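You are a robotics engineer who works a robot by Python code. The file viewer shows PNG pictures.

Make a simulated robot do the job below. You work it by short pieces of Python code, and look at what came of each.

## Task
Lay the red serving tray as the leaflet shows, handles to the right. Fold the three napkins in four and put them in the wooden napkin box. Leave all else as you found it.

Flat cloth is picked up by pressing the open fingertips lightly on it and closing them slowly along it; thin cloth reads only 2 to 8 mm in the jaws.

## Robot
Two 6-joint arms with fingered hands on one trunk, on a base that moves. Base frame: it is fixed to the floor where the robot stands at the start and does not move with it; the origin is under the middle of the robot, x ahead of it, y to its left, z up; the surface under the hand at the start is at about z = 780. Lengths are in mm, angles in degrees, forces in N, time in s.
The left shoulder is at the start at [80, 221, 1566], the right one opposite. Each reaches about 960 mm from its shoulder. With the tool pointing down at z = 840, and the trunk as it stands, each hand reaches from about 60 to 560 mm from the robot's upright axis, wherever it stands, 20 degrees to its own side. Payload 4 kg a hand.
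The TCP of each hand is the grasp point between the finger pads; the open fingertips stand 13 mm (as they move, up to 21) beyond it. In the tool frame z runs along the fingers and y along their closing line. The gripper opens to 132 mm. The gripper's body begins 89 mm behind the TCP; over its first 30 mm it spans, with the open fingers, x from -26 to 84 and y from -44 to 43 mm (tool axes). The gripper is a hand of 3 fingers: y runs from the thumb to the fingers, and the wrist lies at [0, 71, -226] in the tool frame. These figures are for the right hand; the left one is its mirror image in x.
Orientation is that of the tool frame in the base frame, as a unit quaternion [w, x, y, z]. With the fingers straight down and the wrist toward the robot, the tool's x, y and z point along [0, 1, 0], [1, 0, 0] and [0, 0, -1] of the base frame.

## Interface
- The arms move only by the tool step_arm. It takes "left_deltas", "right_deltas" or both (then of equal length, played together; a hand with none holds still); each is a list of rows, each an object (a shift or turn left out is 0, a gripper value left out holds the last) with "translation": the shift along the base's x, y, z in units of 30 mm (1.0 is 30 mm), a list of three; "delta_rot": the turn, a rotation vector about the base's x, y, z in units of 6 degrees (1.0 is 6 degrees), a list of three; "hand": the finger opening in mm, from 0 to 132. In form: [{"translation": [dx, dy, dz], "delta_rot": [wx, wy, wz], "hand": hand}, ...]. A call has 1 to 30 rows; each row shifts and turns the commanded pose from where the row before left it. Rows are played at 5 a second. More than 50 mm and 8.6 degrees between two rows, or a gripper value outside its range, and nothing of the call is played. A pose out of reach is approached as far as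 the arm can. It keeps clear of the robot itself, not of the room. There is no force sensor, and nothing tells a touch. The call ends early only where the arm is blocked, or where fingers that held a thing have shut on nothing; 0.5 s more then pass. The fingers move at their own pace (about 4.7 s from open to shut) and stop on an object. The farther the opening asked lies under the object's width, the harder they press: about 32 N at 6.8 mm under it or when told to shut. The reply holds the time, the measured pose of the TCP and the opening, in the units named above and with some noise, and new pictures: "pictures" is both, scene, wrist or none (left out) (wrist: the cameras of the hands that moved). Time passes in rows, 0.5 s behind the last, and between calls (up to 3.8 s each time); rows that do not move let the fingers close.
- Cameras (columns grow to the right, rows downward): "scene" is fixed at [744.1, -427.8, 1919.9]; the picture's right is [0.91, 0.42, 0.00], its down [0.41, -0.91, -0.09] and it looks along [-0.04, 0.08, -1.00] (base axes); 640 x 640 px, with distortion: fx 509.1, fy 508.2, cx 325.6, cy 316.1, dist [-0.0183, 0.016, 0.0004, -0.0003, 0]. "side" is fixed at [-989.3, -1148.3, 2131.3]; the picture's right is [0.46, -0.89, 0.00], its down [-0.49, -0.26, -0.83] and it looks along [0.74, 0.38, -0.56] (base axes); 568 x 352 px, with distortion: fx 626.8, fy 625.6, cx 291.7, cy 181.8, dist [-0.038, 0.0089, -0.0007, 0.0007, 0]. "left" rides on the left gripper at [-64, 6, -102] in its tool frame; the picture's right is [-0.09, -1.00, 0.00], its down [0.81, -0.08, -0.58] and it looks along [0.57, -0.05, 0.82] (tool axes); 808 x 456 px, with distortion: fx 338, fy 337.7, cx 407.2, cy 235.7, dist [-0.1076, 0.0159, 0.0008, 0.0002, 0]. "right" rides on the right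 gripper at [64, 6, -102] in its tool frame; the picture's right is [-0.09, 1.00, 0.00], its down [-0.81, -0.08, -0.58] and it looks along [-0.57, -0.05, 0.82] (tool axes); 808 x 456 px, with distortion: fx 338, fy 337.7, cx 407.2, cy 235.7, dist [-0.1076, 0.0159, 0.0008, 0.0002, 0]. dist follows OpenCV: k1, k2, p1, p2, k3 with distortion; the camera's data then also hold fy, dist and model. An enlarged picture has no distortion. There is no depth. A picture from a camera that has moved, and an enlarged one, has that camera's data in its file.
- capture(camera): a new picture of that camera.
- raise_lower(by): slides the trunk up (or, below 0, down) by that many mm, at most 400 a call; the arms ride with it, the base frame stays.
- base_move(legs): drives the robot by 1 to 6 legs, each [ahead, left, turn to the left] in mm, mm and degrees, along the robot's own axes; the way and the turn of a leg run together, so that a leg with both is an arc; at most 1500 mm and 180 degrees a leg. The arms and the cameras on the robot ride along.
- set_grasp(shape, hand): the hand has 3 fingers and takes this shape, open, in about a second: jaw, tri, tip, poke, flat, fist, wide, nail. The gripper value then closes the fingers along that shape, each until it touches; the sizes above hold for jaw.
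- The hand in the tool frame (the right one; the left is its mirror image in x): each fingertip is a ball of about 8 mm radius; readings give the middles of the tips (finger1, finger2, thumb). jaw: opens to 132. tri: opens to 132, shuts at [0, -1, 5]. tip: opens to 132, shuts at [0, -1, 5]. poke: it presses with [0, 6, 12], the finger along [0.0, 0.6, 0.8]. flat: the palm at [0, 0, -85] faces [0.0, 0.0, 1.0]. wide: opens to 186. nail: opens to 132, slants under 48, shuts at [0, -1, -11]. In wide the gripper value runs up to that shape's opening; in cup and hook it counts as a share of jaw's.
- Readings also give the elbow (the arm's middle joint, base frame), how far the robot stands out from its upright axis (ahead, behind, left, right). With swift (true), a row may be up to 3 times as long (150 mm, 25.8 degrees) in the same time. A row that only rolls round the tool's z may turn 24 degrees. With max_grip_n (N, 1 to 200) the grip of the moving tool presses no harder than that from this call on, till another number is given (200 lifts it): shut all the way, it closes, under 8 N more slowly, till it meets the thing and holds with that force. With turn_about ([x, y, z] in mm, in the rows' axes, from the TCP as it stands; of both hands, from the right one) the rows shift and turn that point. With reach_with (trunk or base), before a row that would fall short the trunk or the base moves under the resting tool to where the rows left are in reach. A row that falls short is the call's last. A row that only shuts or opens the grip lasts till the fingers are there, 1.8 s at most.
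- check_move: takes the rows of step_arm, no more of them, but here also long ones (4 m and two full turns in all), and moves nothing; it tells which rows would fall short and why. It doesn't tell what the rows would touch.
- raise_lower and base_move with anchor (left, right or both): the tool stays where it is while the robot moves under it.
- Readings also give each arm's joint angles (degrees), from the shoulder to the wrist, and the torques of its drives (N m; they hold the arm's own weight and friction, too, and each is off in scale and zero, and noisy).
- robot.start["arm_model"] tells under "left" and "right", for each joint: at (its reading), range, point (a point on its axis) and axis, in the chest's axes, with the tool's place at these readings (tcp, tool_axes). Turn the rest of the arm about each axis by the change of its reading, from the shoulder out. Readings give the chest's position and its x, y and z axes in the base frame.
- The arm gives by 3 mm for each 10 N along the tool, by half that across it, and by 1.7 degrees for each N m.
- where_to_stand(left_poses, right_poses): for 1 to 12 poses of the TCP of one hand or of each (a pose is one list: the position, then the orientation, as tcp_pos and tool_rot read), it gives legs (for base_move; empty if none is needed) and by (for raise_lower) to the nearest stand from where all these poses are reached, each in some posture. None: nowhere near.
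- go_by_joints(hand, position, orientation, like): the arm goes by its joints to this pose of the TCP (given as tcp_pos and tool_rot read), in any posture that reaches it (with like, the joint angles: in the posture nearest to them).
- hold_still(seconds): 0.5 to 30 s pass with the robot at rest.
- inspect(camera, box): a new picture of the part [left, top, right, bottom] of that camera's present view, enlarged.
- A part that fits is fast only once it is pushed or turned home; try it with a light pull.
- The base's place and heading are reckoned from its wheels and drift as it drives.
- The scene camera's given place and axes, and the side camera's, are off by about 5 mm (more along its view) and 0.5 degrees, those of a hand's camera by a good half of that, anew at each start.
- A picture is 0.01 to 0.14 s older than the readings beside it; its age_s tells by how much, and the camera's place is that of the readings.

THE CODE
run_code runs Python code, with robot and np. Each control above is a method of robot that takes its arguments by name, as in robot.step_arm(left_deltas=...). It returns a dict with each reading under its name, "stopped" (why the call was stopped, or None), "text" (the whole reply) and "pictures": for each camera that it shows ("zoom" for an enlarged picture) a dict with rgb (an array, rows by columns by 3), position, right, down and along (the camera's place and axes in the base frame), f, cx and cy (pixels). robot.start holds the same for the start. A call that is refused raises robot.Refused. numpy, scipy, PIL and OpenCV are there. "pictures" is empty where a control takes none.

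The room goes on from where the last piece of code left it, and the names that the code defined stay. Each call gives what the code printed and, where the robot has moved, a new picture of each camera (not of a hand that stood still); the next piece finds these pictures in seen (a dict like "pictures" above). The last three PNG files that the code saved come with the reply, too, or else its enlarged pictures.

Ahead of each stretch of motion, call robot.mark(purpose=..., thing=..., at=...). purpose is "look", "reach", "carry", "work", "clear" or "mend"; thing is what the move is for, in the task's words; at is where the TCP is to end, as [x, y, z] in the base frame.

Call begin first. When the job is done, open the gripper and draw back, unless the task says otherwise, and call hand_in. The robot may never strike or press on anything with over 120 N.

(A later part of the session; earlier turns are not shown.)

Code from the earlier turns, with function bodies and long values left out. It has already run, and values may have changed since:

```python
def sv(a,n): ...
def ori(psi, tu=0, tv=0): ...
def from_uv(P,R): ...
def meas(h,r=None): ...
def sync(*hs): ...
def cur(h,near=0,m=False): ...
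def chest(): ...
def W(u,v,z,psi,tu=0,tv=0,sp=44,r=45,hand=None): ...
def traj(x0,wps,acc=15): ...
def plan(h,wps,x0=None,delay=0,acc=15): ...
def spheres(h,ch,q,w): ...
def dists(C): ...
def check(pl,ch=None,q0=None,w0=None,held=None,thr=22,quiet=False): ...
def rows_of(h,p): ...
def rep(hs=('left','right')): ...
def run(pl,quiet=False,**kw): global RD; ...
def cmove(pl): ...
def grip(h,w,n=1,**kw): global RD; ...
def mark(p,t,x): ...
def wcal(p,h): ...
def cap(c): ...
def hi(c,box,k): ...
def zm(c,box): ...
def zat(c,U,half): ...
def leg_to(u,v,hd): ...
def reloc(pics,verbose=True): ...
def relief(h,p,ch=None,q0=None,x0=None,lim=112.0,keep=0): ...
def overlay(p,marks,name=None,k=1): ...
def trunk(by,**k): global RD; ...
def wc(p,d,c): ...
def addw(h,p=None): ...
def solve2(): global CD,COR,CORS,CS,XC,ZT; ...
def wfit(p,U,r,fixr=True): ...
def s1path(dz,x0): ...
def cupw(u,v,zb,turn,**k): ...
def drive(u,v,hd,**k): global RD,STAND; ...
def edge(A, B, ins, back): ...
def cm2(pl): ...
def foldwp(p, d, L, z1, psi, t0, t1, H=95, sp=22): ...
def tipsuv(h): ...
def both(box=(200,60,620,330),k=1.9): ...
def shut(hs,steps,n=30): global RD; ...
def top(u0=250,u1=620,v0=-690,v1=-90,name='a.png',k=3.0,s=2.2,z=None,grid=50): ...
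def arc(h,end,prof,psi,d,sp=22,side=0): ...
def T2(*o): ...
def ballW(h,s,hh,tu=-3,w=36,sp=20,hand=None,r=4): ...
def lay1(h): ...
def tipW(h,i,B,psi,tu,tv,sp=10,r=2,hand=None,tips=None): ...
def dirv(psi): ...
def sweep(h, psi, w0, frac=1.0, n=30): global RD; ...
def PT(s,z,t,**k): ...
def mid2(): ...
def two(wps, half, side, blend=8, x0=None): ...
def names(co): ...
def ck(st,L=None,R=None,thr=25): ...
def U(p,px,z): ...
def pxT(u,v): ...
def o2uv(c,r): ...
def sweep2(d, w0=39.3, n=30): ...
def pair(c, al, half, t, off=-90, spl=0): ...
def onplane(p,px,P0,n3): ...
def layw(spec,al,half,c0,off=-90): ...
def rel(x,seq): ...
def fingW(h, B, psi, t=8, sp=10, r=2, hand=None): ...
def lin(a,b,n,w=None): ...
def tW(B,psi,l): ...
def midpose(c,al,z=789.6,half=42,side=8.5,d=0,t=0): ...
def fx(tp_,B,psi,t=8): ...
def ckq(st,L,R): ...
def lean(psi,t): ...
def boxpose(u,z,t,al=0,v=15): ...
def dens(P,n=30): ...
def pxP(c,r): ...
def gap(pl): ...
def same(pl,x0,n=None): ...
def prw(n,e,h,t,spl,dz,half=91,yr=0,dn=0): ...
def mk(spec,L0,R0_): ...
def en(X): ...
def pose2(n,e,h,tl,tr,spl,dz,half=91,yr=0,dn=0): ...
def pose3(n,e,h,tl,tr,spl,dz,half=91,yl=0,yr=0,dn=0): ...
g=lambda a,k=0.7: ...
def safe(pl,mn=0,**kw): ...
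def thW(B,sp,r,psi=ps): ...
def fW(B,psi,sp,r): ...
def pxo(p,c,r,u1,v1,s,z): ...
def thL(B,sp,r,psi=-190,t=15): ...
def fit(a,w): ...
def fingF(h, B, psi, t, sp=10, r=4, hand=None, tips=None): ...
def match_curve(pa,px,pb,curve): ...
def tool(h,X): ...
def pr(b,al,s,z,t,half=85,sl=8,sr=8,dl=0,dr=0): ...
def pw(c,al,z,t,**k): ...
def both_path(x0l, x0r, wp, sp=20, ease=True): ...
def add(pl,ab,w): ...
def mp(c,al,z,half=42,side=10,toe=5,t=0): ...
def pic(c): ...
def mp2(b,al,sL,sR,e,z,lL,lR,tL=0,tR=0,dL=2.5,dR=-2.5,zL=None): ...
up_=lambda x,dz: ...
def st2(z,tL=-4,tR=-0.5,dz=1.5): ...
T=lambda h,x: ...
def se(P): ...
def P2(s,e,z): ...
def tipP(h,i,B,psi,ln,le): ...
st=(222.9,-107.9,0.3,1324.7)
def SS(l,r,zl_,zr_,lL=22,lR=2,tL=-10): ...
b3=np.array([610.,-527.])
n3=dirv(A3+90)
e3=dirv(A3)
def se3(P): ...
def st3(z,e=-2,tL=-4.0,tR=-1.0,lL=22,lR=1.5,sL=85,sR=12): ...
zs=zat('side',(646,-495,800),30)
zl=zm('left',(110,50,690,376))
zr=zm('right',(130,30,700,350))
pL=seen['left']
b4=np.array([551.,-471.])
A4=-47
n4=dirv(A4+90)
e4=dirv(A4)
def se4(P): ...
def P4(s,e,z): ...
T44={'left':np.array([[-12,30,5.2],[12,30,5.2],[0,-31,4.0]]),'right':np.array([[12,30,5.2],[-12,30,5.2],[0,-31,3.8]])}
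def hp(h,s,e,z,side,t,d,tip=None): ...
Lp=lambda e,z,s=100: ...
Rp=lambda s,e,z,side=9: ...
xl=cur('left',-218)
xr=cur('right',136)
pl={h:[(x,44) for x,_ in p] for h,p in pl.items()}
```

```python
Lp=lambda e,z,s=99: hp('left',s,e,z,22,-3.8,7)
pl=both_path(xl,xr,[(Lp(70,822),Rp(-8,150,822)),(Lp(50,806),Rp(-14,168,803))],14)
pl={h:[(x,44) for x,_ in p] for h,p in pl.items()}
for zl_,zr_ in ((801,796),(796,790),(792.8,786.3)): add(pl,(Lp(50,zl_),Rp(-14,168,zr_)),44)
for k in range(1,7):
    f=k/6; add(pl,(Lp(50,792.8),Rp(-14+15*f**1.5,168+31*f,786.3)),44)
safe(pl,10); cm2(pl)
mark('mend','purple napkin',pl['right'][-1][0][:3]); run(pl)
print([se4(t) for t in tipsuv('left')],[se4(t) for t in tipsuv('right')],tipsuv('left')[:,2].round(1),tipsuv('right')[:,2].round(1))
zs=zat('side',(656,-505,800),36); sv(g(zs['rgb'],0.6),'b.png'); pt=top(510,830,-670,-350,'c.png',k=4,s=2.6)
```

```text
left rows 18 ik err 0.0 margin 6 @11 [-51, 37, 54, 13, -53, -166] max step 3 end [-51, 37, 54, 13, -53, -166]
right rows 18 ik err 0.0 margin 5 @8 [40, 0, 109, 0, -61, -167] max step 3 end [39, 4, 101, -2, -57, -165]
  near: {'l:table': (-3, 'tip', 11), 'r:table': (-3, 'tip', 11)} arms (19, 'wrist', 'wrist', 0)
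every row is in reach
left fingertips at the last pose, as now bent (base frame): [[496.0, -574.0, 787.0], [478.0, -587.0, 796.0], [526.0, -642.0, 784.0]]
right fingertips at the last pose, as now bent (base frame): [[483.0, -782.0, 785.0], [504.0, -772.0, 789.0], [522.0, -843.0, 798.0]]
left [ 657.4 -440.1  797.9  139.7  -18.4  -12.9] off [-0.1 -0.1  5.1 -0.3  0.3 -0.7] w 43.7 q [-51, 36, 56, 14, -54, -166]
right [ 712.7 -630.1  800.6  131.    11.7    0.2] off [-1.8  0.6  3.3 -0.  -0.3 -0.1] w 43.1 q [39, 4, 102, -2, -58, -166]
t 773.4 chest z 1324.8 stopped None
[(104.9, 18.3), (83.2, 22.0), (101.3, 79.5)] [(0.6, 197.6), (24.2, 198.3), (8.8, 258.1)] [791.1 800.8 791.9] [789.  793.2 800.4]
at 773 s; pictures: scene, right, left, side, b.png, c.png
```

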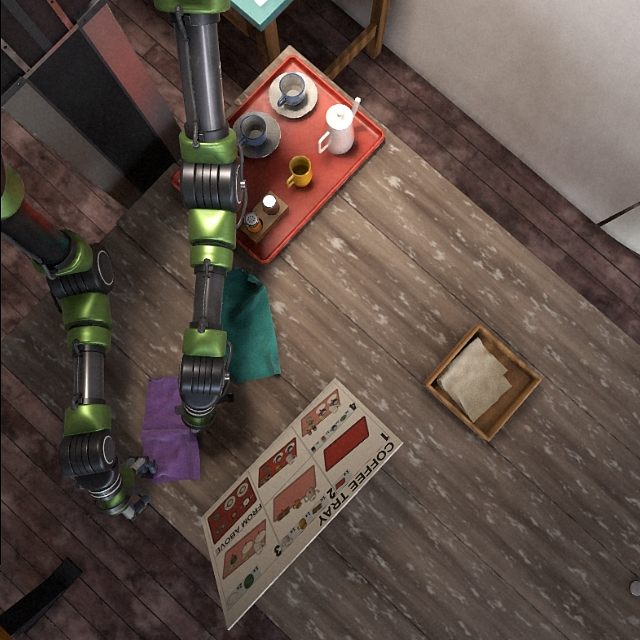

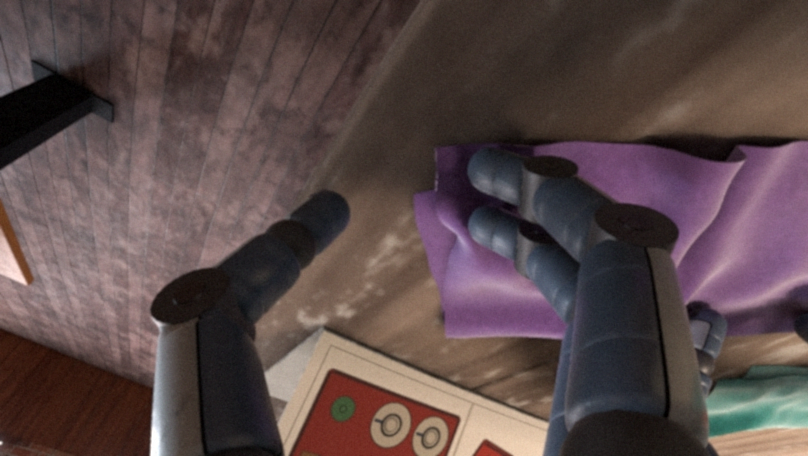

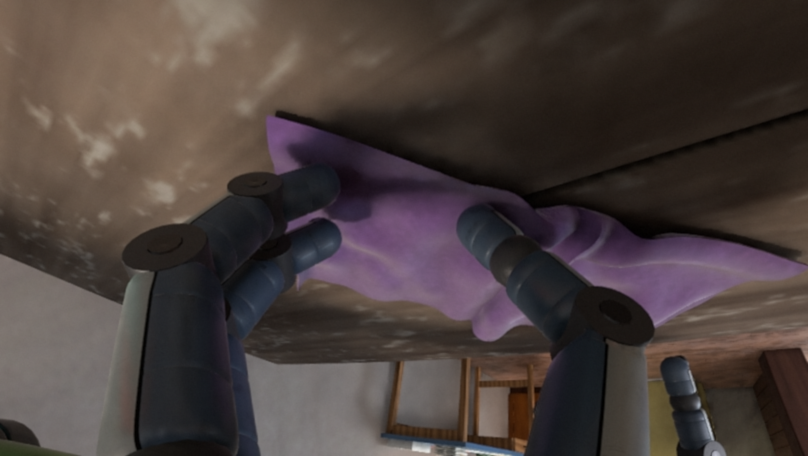

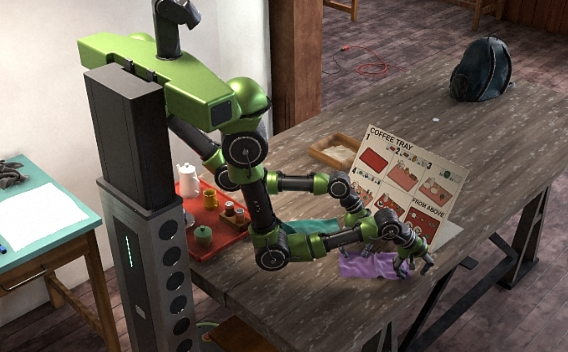

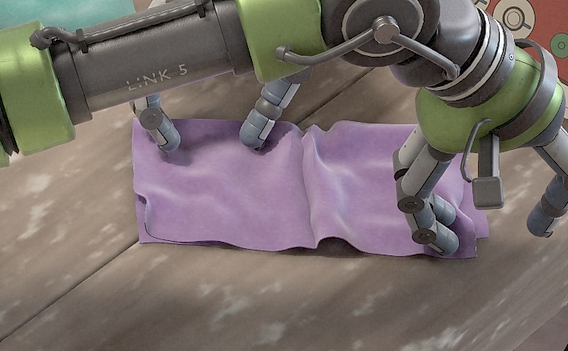

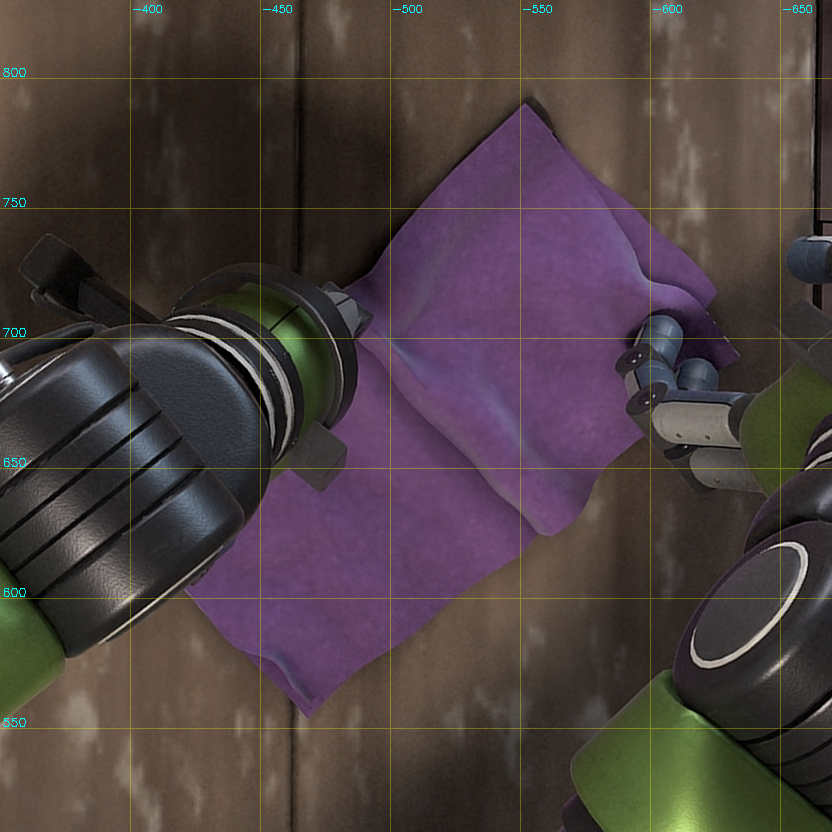

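```python
for e in (100,115):
  for t in (0,5):
    for zt in (1324.7,1290):
        L=hp('left',102,e,802,12,t,5); R=hp('right',20,e,802,9,t,-1)
        print(e,t,zt,ckq((222.9,-107.9,0.3,zt),L,R))
for sd in (22,27):
    L=hp('left',100,30,792.8,sd,-5,7); R=hp('right',19,200,786.5,1,8,-1,tip='f'); print(ckq(st,L,R))
    L=hp('left',100,42,792.8,sd,-5,7); R=hp('right',19,174,786.5,1,8,-1,tip='f'); print(ckq(st,L,R))
```

```text
100 0 1324.7 L[-54, 46, 39, 2, -45, -165] m6 R[35, -10, 118, -2, -68, -163] m9 {'l:table': (5, 'tip', 0), 'r:table': (5, 'tip', 0)} arms (13, 'wrist', 'wrist', 0)
100 0 1290 L[-54, 45, 47, 2, -52, -165] m7 R[35, -8, 123, -2, -75, -163] m8 {'l:table': (5, 'tip', 0), 'r:table': (5, 'tip', 0)} arms (13, 'wrist', 'wrist', 0)
100 5 1324.7 L[-54, 41, 47, 1, -43, -164] m8 R[34, -13, 120, -4, -62, -162] m10 {'l:table': (2, 'tip', 0), 'r:table': (2, 'tip', 0)} arms (12, 'wrist', 'wrist', 0)
100 5 1290 L[-54, 40, 54, 1, -49, -164] m8 R[34, -11, 125, -4, -68, -162] m9 {'l:table': (2, 'tip', 0), 'r:table': (2, 'tip', 0)} arms (12, 'wrist', 'wrist', 0)
115 0 1324.7 L[-54, 52, 27, 3, -39, -166] m6 R[35, -7, 116, -2, -69, -164] m8 {'l:table': (5, 'tip', 0), 'r:table': (5, 'tip', 0)} arms (13, 'wrist', 'wrist', 0)
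115 0 1290 L[-54, 49, 39, 2, -48, -165] m6 R[35, -6, 121, -2, -75, -164] m8 {'l:table': (5, 'tip', 0), 'r:table': (5, 'tip', 0)} arms (13, 'wrist', 'wrist', 0)
115 5 1324.7 L[-54, 45, 39, 1, -39, -164] m7 R[34, -10, 118, -4, -62, -162] m9 {'l:table': (2, 'tip', 0), 'r:table': (2, 'tip', 0)} arms (12, 'wrist', 'wrist', 0)
115 5 1290 L[-54, 44, 48, 1, -46, -164] m7 R[34, -9, 123, -4, -68, -163] m9 {'l:table': (2, 'tip', 0), 'r:table': (2, 'tip', 0)} arms (12, 'wrist', 'wrist', 0)
L[-51, 33, 60, 13, -57, -165] m6 R[34, 6, 100, -12, -59, -163] m8 {'l:table': (-4, 'tip', 0), 'r:table': (-3, 'tip', 0)} arms (70, 'flange', 'wrist', 0)
L[-51, 36, 55, 13, -55, -166] m6 R[33, 2, 104, -13, -59, -162] m9 {'l:table': (-4, 'tip', 0), 'r:table': (-3, 'tip', 0)} arms (52, 'flange', 'wrist', 0)
L[-49, 33, 58, 19, -56, -167] m4 R[34, 6, 100, -12, -59, -163] m8 {'l:table': (-4, 'tip', 0), 'r:table': (-3, 'tip', 0)} arms (80, 'palm', 'wrist', 0)
L[-49, 36, 54, 20, -54, -168] m4 R[33, 2, 104, -13, -59, -162] m9 {'l:table': (-4, 'tip', 0), 'r:table': (-3, 'tip', 0)} arms (65, 'flange', 'wrist', 0)
at 773 s; pictures: none, as the robot has not moved
```

```python
xl=cur('left',-220); xr=cur('right',131)
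Lq=lambda e,z: hp('left',100,e,z,21,-5.0,7)
Rq=lambda e,z: hp('right',40,e,z,1,10,-1,tip='f')
pl={'left':[],'right':[]}
def add2(pl,ab,wl,wr): pl['left'].append((ab[0],wl)); pl['right'].append((ab[1],wr))
add2(pl,(up_(xl,7),up_(xr,7)),44,44); add2(pl,(up_(xl,16),up_(xr,17)),44,44)
a=both_path(up_(xl,16),up_(xr,17),[(Lq(31,808),Rq(192,805))],5.5,ease=False)
for k,((x,_),(y,_)) in enumerate(zip(a['left'],a['right'])): add2(pl,(x,y),max(25,44-5*(k+1)),44)
for zl_,zr_ in ((802,797),(796.5,791),(792.8,786.5)): add2(pl,(Lq(31,zl_),Rq(192,zr_)),25,44)
for k in range(1,8):
    f=k/7; add2(pl,(Lq(31+12*f,792.8),Rq(192-26*f,786.5)),25,44)
safe(pl,10); cm2(pl)
mark('work','purple napkin',pl['right'][-1][0][:3]); run(pl)
print([se4(t) for t in tipsuv('left')],[se4(t) for t in tipsuv('right')],tipsuv('left')[:,2].round(1),tipsuv('right')[:,2].round(1))
zs=zat('side',(656,-505,800),36); sv(g(zs['rgb'],0.6),'b.png'); pt=top(510,830,-670,-350,'c.png',k=4,s=2.6)
```

```text
left rows 18 ik err 0.0 margin 6 @0 [-51, 37, 54, 13, -54, -166] max step 2 end [-51, 37, 54, 12, -55, -166]
right rows 18 ik err 0.0 margin 6 @1 [39, 5, 103, -2, -60, -166] max step 2 end [29, 1, 105, -16, -58, -158]
  near: {'l:table': (-3, 'tip', 10), 'r:table': (-3, 'tip', 10)} arms (22, 'wrist', 'wrist', 17)
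every row is in reach
left fingertips at the last pose, as now bent (base frame): [[498.0, -572.0, 787.0], [479.0, -585.0, 795.0], [520.0, -629.0, 784.0]]
right fingertips at the last pose, as now bent (base frame): [[495.0, -746.0, 785.0], [516.0, -736.0, 787.0], [531.0, -795.0, 798.0]]
Traceback (most recent call last):
  File "code333", line 13, in <module>
    mark('work','purple napkin',pl['right'][-1][0][:3]); run(pl)
                                                         ~~~^^^^
TypeError: <lambda>() missing 1 required positional argument: 'z'
at 778 s; pictures: scene, right, left, side
```

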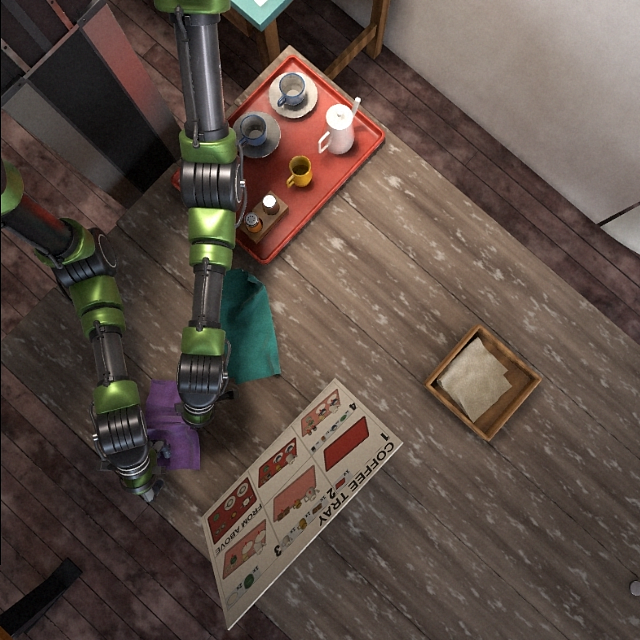

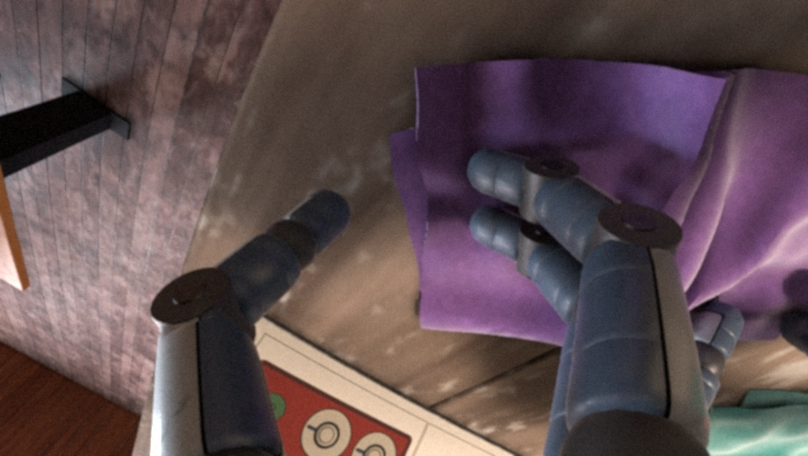

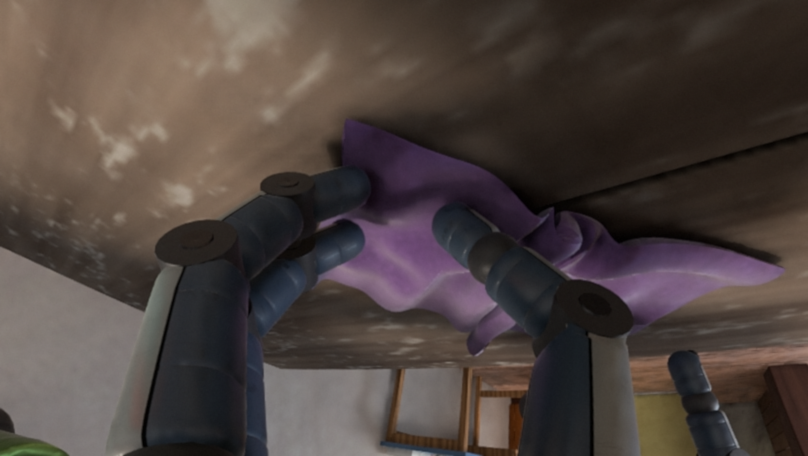

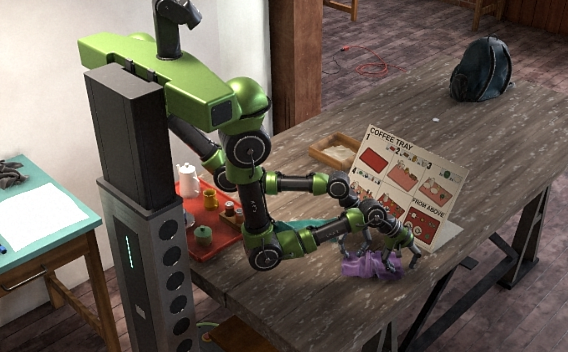

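```python
import types
def names(c):
    s=set(c.co_names)
    for k in c.co_consts:
        if isinstance(k,types.CodeType): s|=names(k)
    return s
mine={'Lq','Rq','Lp','Rp','hp','T44','se','P2','st','E','T','mp','pr','pw','add','off','b0','b1','b2','b3','b4','A1','A2','A3','A4','n1','n2','n3','n4','e1','e2','e3','e4','tool','fit','SS','PP','KP','KQ','K3','AL','n_','e_','F','X','L','R','L0','w1','w2','a','p','pt','ec','Tt','Fo','s0','e0','Cc','Dc','cP','aP','Rm','pic','up_','T48','spec','wp','wr','psi','sh','Lh','Rh'}
for k,f in list(globals().items()):
    if isinstance(f,types.FunctionType) and f.__code__.co_filename.startswith('code'):
        try: num=int(f.__code__.co_filename[4:])
        except: continue
        if num<270:
            u=names(f.__code__)&mine
            if u: print(k,num,u)
```

```text
proj 3 {'T'}
adj 8 {'T'}
tips 8 {'Rq'}
solve 10 {'T'}
fitring 11 {'T'}
reloc 19 {'T'}
relief 22 {'T'}
tipsuv 80 {'T'}
rel 182 {'n_'}
prw 218 {'pr', 'n_', 'e_'}
en 220 {'n_', 'e_'}
pose2 223 {'n_'}
pose3 224 {'n_', 'e_'}
at 778 s; pictures: none, as the robot has not moved
```

```python
for k,f in list(globals().items()):
    if isinstance(f,types.FunctionType):
        u=names(f.__code__)&(mine-{'T'})
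        if u and not (f.__code__.co_filename[4:].isdigit() and int(f.__code__.co_filename[4:])>=270): print(k,f.__code__.co_filename,u)
import dis
dis.dis(meas)
Lhold,Rhold=Lq,Rq
```

```text
tips code8 {'Rq'}
meas <string> {'Rq'}
rel code182 {'n_'}
prw code218 {'pr', 'n_', 'e_'}
en code220 {'n_', 'e_'}
pose2 code223 {'n_'}
pose3 code224 {'n_', 'e_'}
  8           RESUME                   0

  9           LOAD_FAST                1 (r)
              COPY                     1
              TO_BOOL
              POP_JUMP_IF_TRUE         6 (to L1)
              POP_TOP
              LOAD_GLOBAL              0 (RD)
      L1:     STORE_FAST               1 (r)
              LOAD_GLOBAL              2 (np)
              LOAD_ATTR                5 (array + NULL|self)
              LOAD_FAST_LOAD_FAST     16 (r, h)
              LOAD_CONST               1 ('_tcp_pos')
              BINARY_OP                0 (+)
              BINARY_SUBSCR
              LOAD_GLOBAL              6 (float)
              CALL                     2
              LOAD_GLOBAL              9 (Rq + NULL)
              LOAD_FAST_LOAD_FAST     16 (r, h)
              LOAD_CONST               2 ('_tool_rot')
              BINARY_OP                0 (+)
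              BINARY_SUBSCR
              CALL                     1
              LOAD_ATTR               11 (as_matrix + NULL|self)
              CALL                     0
              BUILD_TUPLE              2
              RETURN_VALUE
at 778 s; pictures: none, as the robot has not moved
```

```python
from scipy.spatial.transform import Rotation as _Rot
Rq=lambda q:_Rot.from_quat([q[1],q[2],q[3],q[0]])
rep()
print([se4(t) for t in tipsuv('left')],[se4(t) for t in tipsuv('right')],tipsuv('left')[:,2].round(1),tipsuv('right')[:,2].round(1))
zs=zat('side',(646,-510,800),28); sv(g(zs['rgb'],0.6),'b.png'); pt=top(510,830,-670,-350,'c.png',k=4,s=2.6)
zl=zm('left',(400,150,720,370)); zr=zm('right',(560,30,808,330)); sv(np.vstack([g(zl['rgb'],0.6),g(zr['rgb'],0.6)]),'a.png')
```

```text
left [ 653.1 -433.7  797.3  140.1  -18.7  -11.4] off [-0.3  0.5  4.5  0.1  0.1 -0.8] w 25.1 q [-52, 35, 57, 12, -56, -165]
right [ 712.8 -586.8  799.8  132.     7.5   -6.8] off [ 0.3 -0.2  3.  -0.  -0.  -0.2] w 44.0 q [29, 0, 106, -16, -59, -158]
t 777.7 chest z 1324.7 stopped None
[(107.0, 22.3), (84.8, 22.6), (101.4, 62.9)] [(28.5, 167.1), (52.3, 166.0), (38.7, 226.5)] [790.9 799.2 791.7] [789.1 790.1 801. ]
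at 778 s; pictures: b.png, c.png, a.png
```

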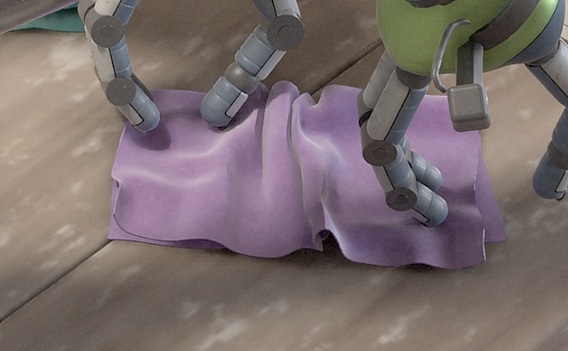

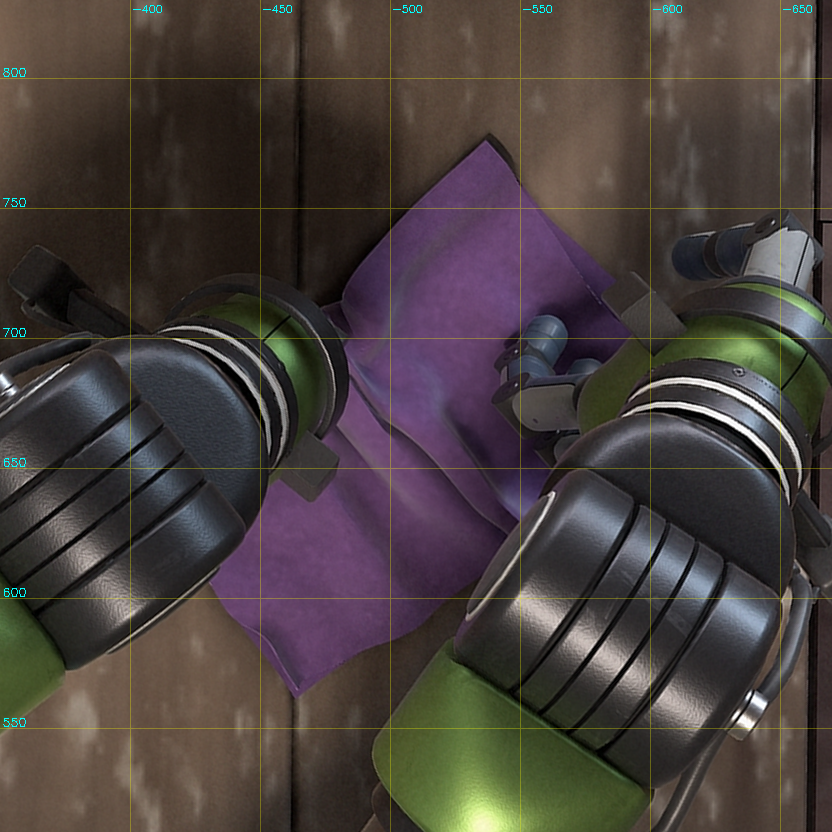

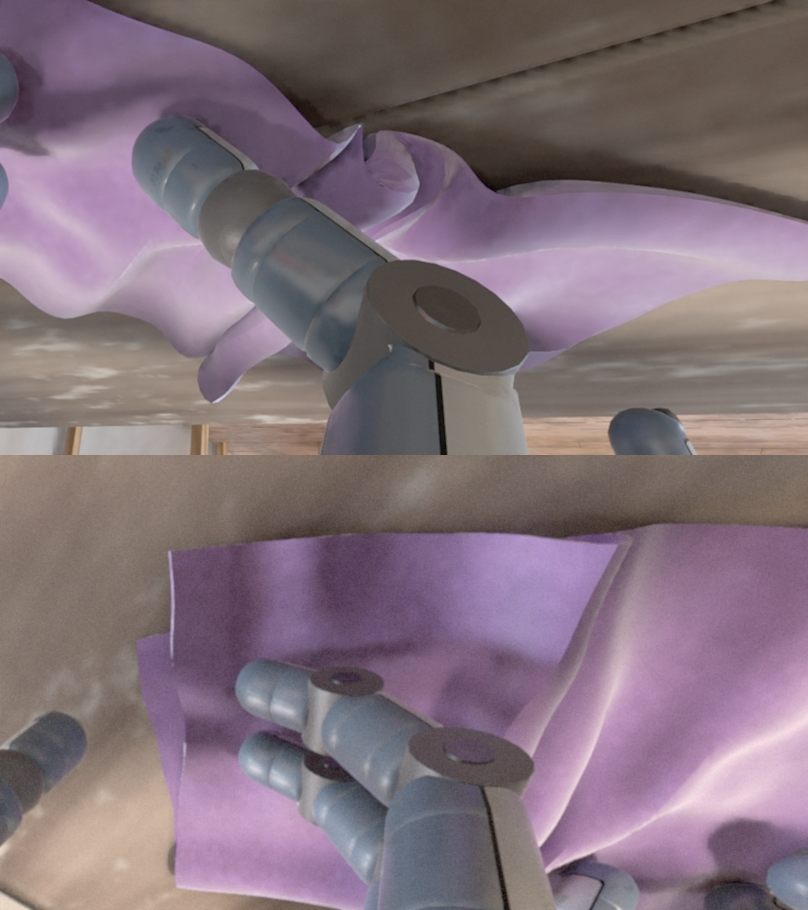

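```python
pl={'left':[],'right':[]}
for k in range(1,6):
    f=k/5; add2(pl,(Lhold(43-12*f,792.8),Rhold(166+8*f,786.5)),25,44)
safe(pl,10); mark('work','purple napkin',pl['left'][-1][0][:3]); run(pl)
zs=zat('side',(641,-505,800),28); sv(g(zs['rgb'],0.6),'b.png'); pt=top(510,830,-670,-350,'c.png',k=4,s=2.6)
zl=zm('left',(420,150,740,370)); zr=zm('right',(560,30,808,330)); sv(np.vstack([g(zl['rgb'],0.6),g(zr['rgb'],0.6)]),'a.png')
```

```text
left rows 5 ik err 0.0 margin 6 @0 [-51, 36, 55, 12, -55, -166] max step 3 end [-51, 34, 58, 12, -57, -165]
right rows 5 ik err 0.0 margin 14 @4 [29, 2, 104, -16, -58, -158] max step 2 end [29, 2, 104, -16, -58, -158]
  near: {'l:table': (-3, 'tip', 0), 'r:table': (-3, 'tip', 0)} arms (24, 'wrist', 'wrist', 0)
left [ 647.4 -427.1  797.7  139.9  -18.2  -11.7] off [ 2.1 -1.6  4.9 -0.1  0.6 -1.1] w 26.0 q [-52, 33, 62, 12, -57, -165]
right [ 717.6 -591.7  800.7  132.     7.1   -6.5] off [-0.3  0.7  3.9 -0.  -0.4  0.1] w 45.0 q [29, 1, 105, -16, -59, -158]
t 779.3 chest z 1324.7 stopped None
at 780 s; pictures: scene, right, left, side, b.png, c.png, a.png
```

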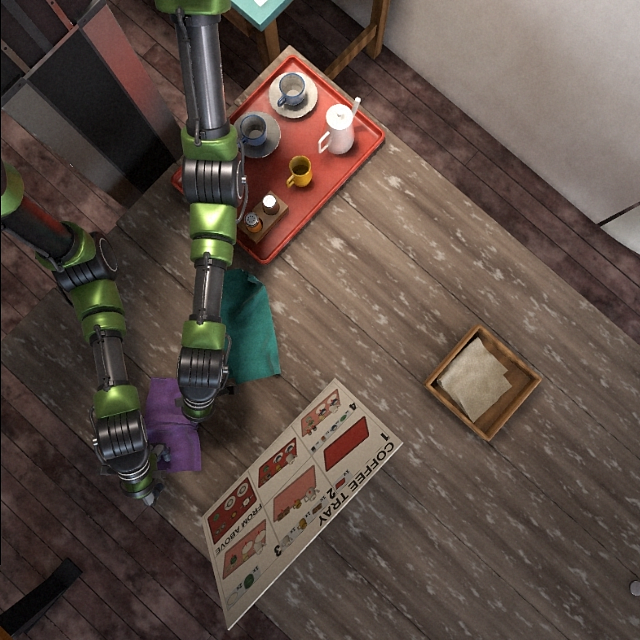

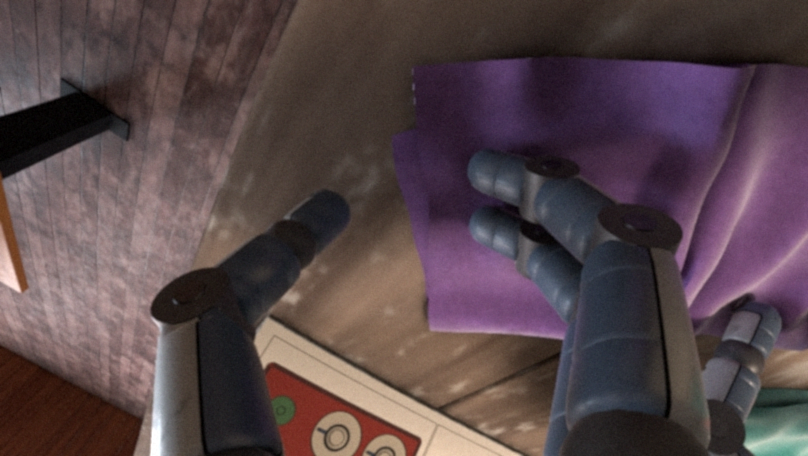

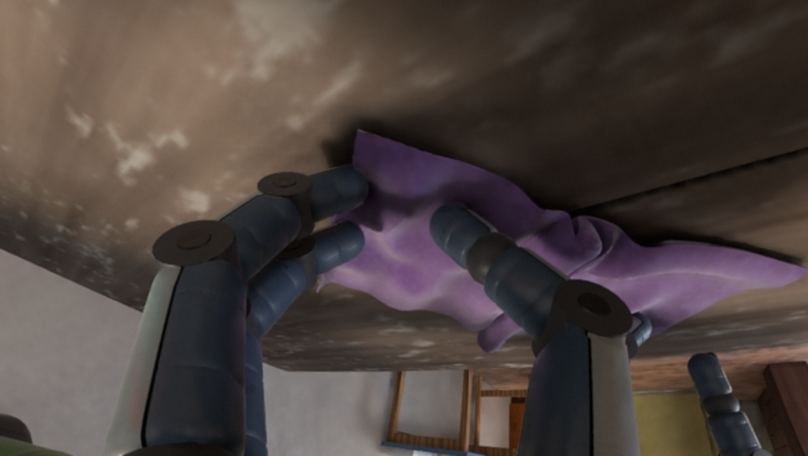

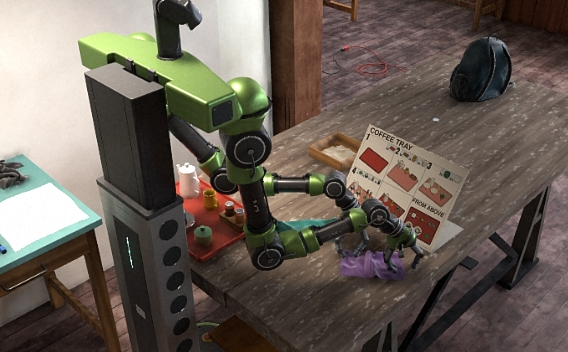

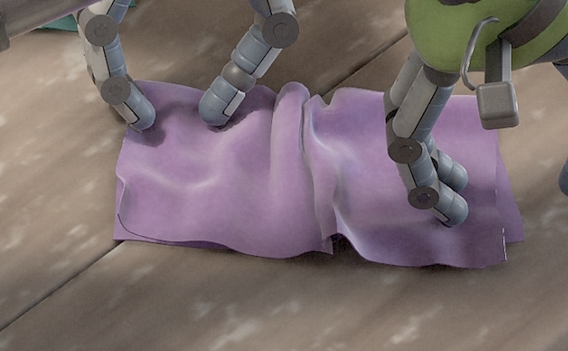

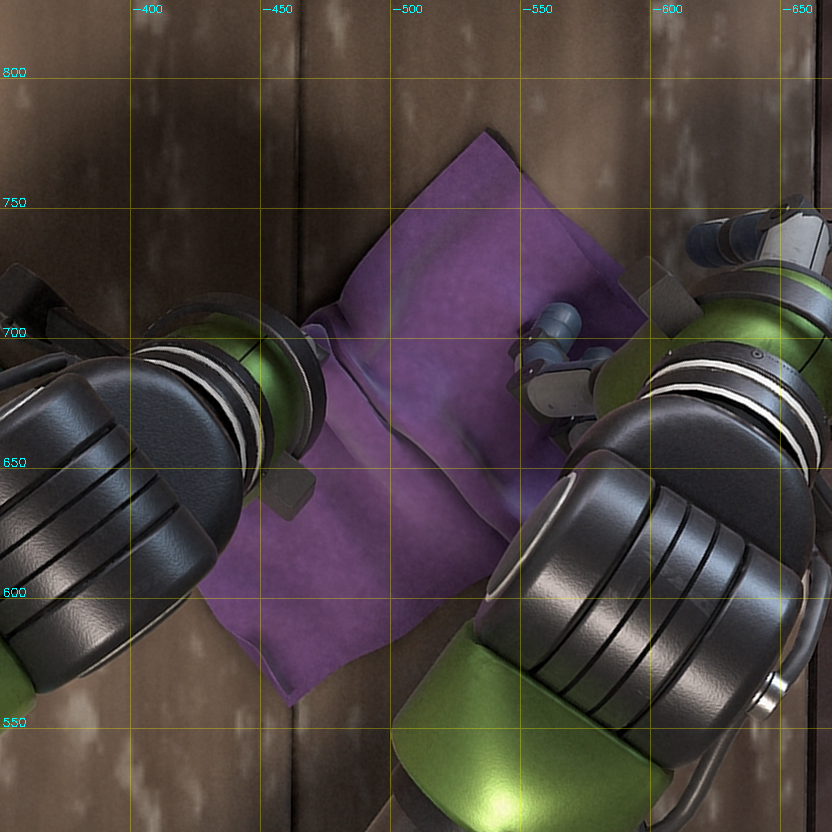

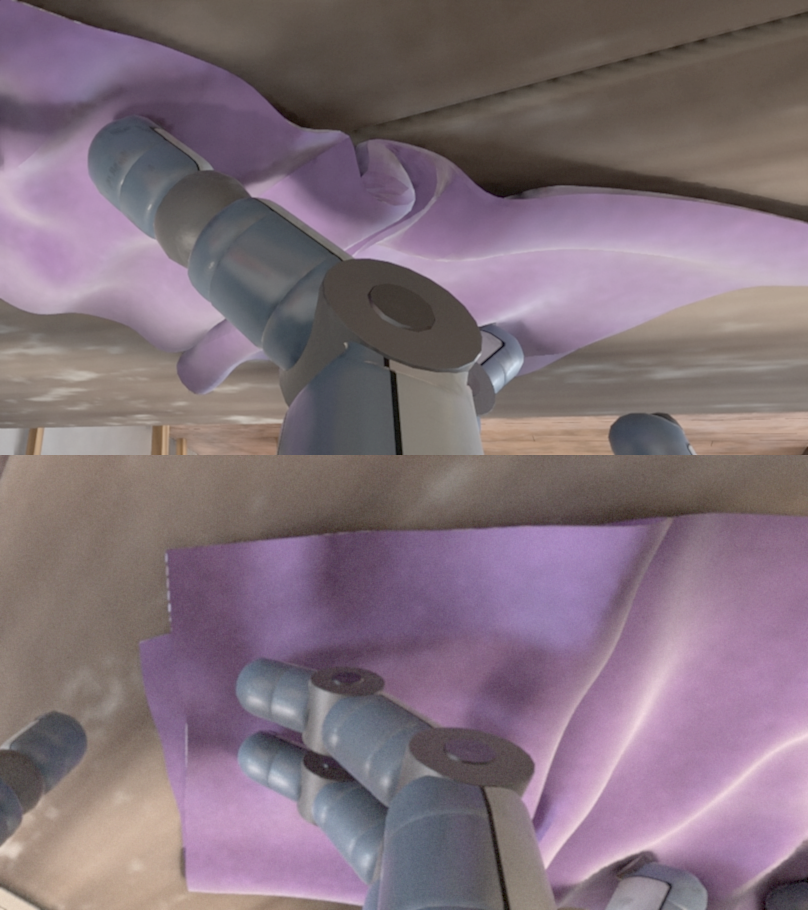

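```python
E={nm:se4(U(zs,px,z)) for nm,px,z in (('Dc',(113,240),783),('A',(127,232),789),('Fn',(127,82),791),('C',(524,241),783),('B',(505,262),786),('crest hem',(336,234),800),('crest fold',(293,84),803))}; E['Ff']=se4((780,-537)); print(E)
xl=cur('left',-220); xr=cur('right',132)
def PN(z,e=102,dz=1.2): return hp('left',102,e,z+dz,16,-1.5,6),hp('right',22,e,z,6,-1,-1)
pl={'left':[],'right':[]}
add2(pl,(up_(xl,8),up_(xr,8)),25,44); add2(pl,(up_(xl,20),up_(xr,20)),25,44)
a=both_path(up_(xl,20),up_(xr,20),[(hp('left',103,60,830,20,0,6),hp('right',28,150,830,7,4,-1)),PN(826),PN(806)],12)
for k,((x,_),(y,_)) in enumerate(zip(a['left'],a['right'])): add2(pl,(x,y),min(52,25+5.4*(k+1)),52)
add2(pl,PN(801.5),52,52); add2(pl,PN(799),52,52)
safe(pl,8); cm2(pl)
print([(x[:3]+(T44[h]*[1,1.13,1])@ori(*x[3:]).T)[:,2].round(1) for h,x in ((h,p[-1][0]) for h,p in pl.items())])
```

```text
{'Dc': (12.0, -1.4), 'A': (11.4, 5.3), 'Fn': (126.2, 10.4), 'C': (16.2, 206.2), 'B': (-2.9, 194.0), 'crest hem': (0.3, 108.7), 'crest fold': (112.4, 96.1), 'Ff': (122.5, 204.4)}
left rows 17 ik err 0.0 margin 5 @16 [-53, 49, 32, 8, -42, -167] max step 6 end [-53, 49, 32, 8, -42, -167]
right rows 17 ik err 0.0 margin 10 @8 [33, -4, 117, -5, -71, -162] max step 2 end [33, -8, 117, -6, -70, -162]
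  near: {'l:table': (4, 'tip', 16), 'r:table': (3, 'tip', 16)} arms (14, 'wrist', 'wrist', 16)
every row is in reach
left fingertips at the last pose, as now bent (base frame): [[531.0, -632.0, 792.0], [512.0, -644.0, 799.0], [543.0, -672.0, 795.0]]
right fingertips at the last pose, as now bent (base frame): [[439.0, -669.0, 793.0], [460.0, -658.0, 796.0], [475.0, -719.0, 794.0]]
[array([793.8, 800.3, 794.4]), array([793.2, 795.7, 794.5])]
at 780 s; pictures: scene, side
```

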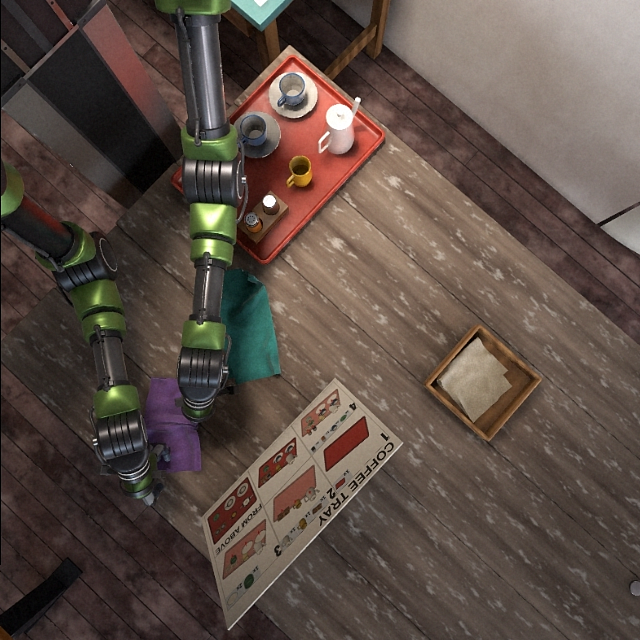

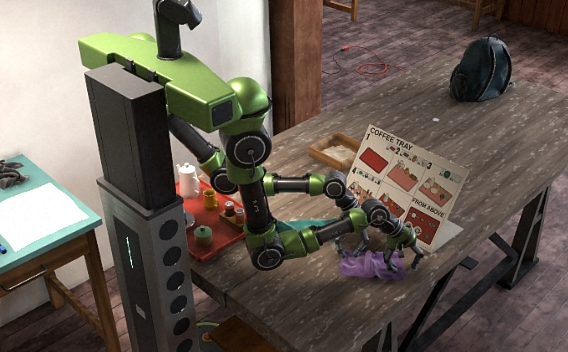

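```python
def PN(z,dz=1.2): return hp('left',100,104,z+dz,18,-1,7),hp('right',27,102,z,6,-1,-1)
pl={'left':[],'right':[]}
add2(pl,(up_(xl,8),up_(xr,8)),25,44); add2(pl,(up_(xl,20),up_(xr,20)),25,44)
a=both_path(up_(xl,20),up_(xr,20),[(hp('left',103,60,830,21,0,7),hp('right',30,150,830,7,4,-1)),PN(826),PN(806)],12)
for k,((x,_),(y,_)) in enumerate(zip(a['left'],a['right'])): add2(pl,(x,y),min(52,25+5.4*(k+1)),52)
add2(pl,PN(801.5),52,52); add2(pl,PN(798.8),52,52)
safe(pl,8); cm2(pl)
mark('reach','purple napkin',P4(63,103,799)); run(pl)
print([se4(t) for t in tipsuv('left')],[se4(t) for t in tipsuv('right')],tipsuv('left')[:,2].round(1),tipsuv('right')[:,2].round(1))
zs0=zat('side',(641,-505,800),28); sv(g(zs0['rgb'],0.6),'b.png'); both((160,60,660,360))
```

```text
left rows 17 ik err 0.0 margin 5 @16 [-52, 50, 31, 10, -41, -167] max step 6 end [-52, 50, 31, 10, -41, -167]
right rows 17 ik err 0.0 margin 10 @7 [33, -3, 116, -6, -69, -162] max step 2 end [32, -8, 117, -6, -70, -161]
  near: {'l:table': (3, 'tip', 16), 'r:table': (3, 'tip', 16)} arms (13, 'wrist', 'wrist', 12)
every row is in reach
left fingertips at the last pose, as now bent (base frame): [[530.0, -635.0, 792.0], [510.0, -647.0, 799.0], [542.0, -675.0, 795.0]]
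right fingertips at the last pose, as now bent (base frame): [[443.0, -667.0, 793.0], [464.0, -656.0, 796.0], [479.0, -717.0, 794.0]]
left [ 695.5 -478.4  798.5  140.1  -13.9  -11.6] off [ 0.4  0.5 -1.5  0.1 -0.  -0. ] w 51.8 q [-52, 48, 35, 9, -43, -166]
right [ 639.9 -527.6  798.4  132.3    3.8    4.9] off [-0.4 -0.4 -0.4  0.3  0.1  0.1] w 51.8 q [32, -8, 118, -6, -70, -162]
t 783.8 chest z 1324.7 stopped None
[(106.9, 69.9), (83.8, 71.7), (103.8, 137.5)] [(14.7, 67.5), (39.3, 68.1), (25.6, 137.2)] [791.8 798.5 792.8] [792.8 795.1 793.7]
at 784 s; pictures: scene, right, left, side, b.png, a.png
```

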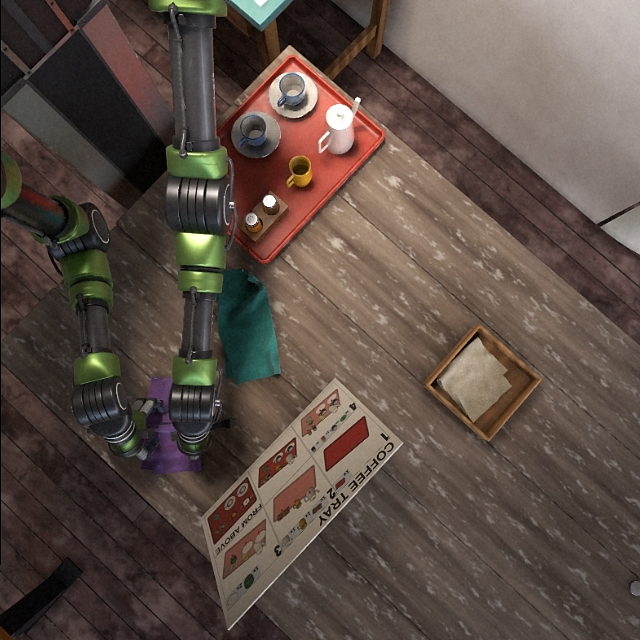

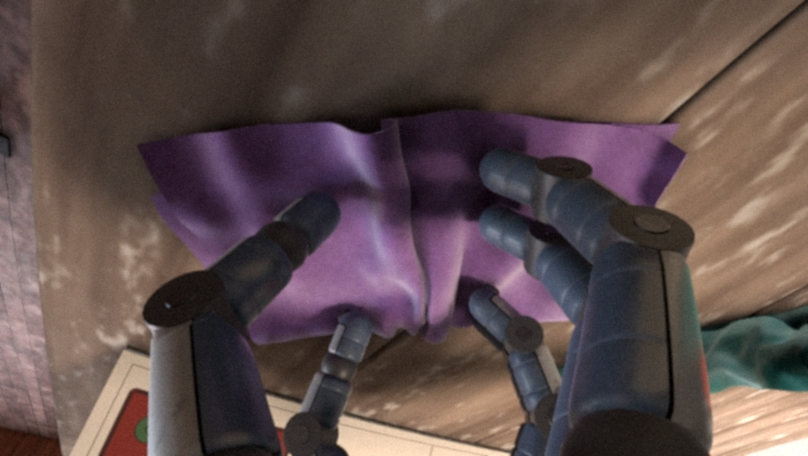

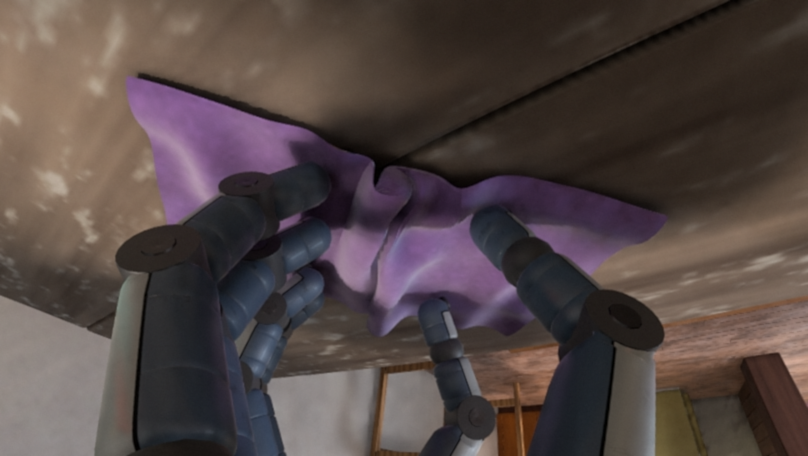

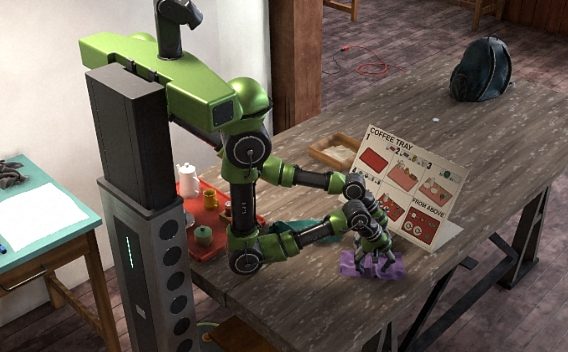

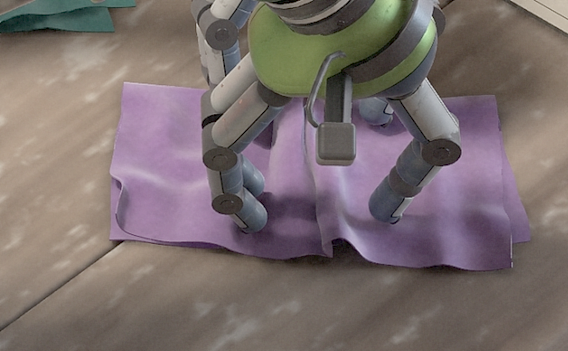

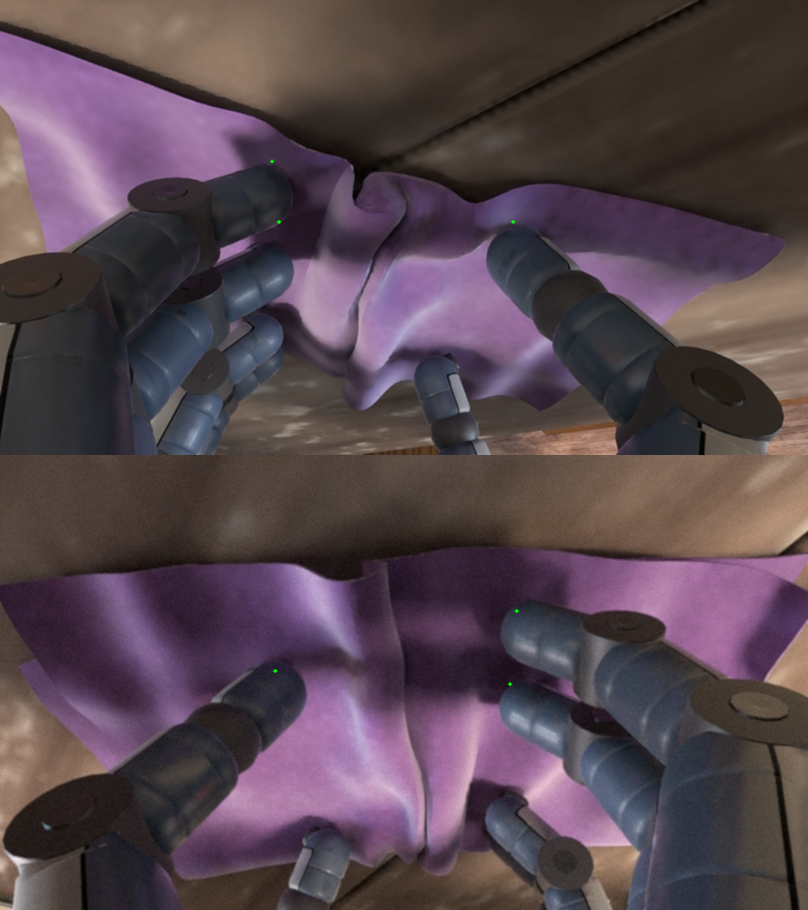

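```python
pl={'left':[],'right':[]}; add2(pl,PN(797.2,2.3),52,52); run(pl,quiet=True)
shut(['left','right'],[48,44,40,36,32,28,24])
print([se4(t) for t in tipsuv('left')],[se4(t) for t in tipsuv('right')],tipsuv('left')[:,2].round(1),tipsuv('right')[:,2].round(1))
zs=zat('side',(641,-505,800),28); sv(np.vstack([g(zs0['rgb'],0.6),g(zs['rgb'],0.6)]),'b.png'); both((160,60,660,360))
```

```text
[(12.4, [[-12.0, 10.9, 4.2], [12.1, 10.6, 3.3], [0.1, -10.6, 1.3]]), (13.6, [[11.6, 12.0, 3.7], [-11.5, 12.2, 3.3], [0.3, -11.5, 2.4]])] None
left [ 695.3 -478.1  798.8  140.1  -13.9  -11.6] off [ 0.2  0.8 -0.7  0.1 -0.  -0. ] w 12.4 q [-52, 47, 36, 9, -43, -166]
right [ 640.  -527.6  797.5  132.3    3.8    4.9] off [-0.3 -0.4  0.3  0.3  0.1  0.1] w 13.6 q [32, -8, 118, -6, -70, -162]
t 787.8 chest z 1324.7 stopped None
[(109.5, 91.2), (87.1, 94.5), (101.4, 114.1)] [(15.5, 89.9), (38.4, 90.0), (26.3, 113.6)] [791.8 799.9 797. ] [792.8 795.7 794.9]
at 788 s; pictures: scene, right, left, side, b.png, a.png
```

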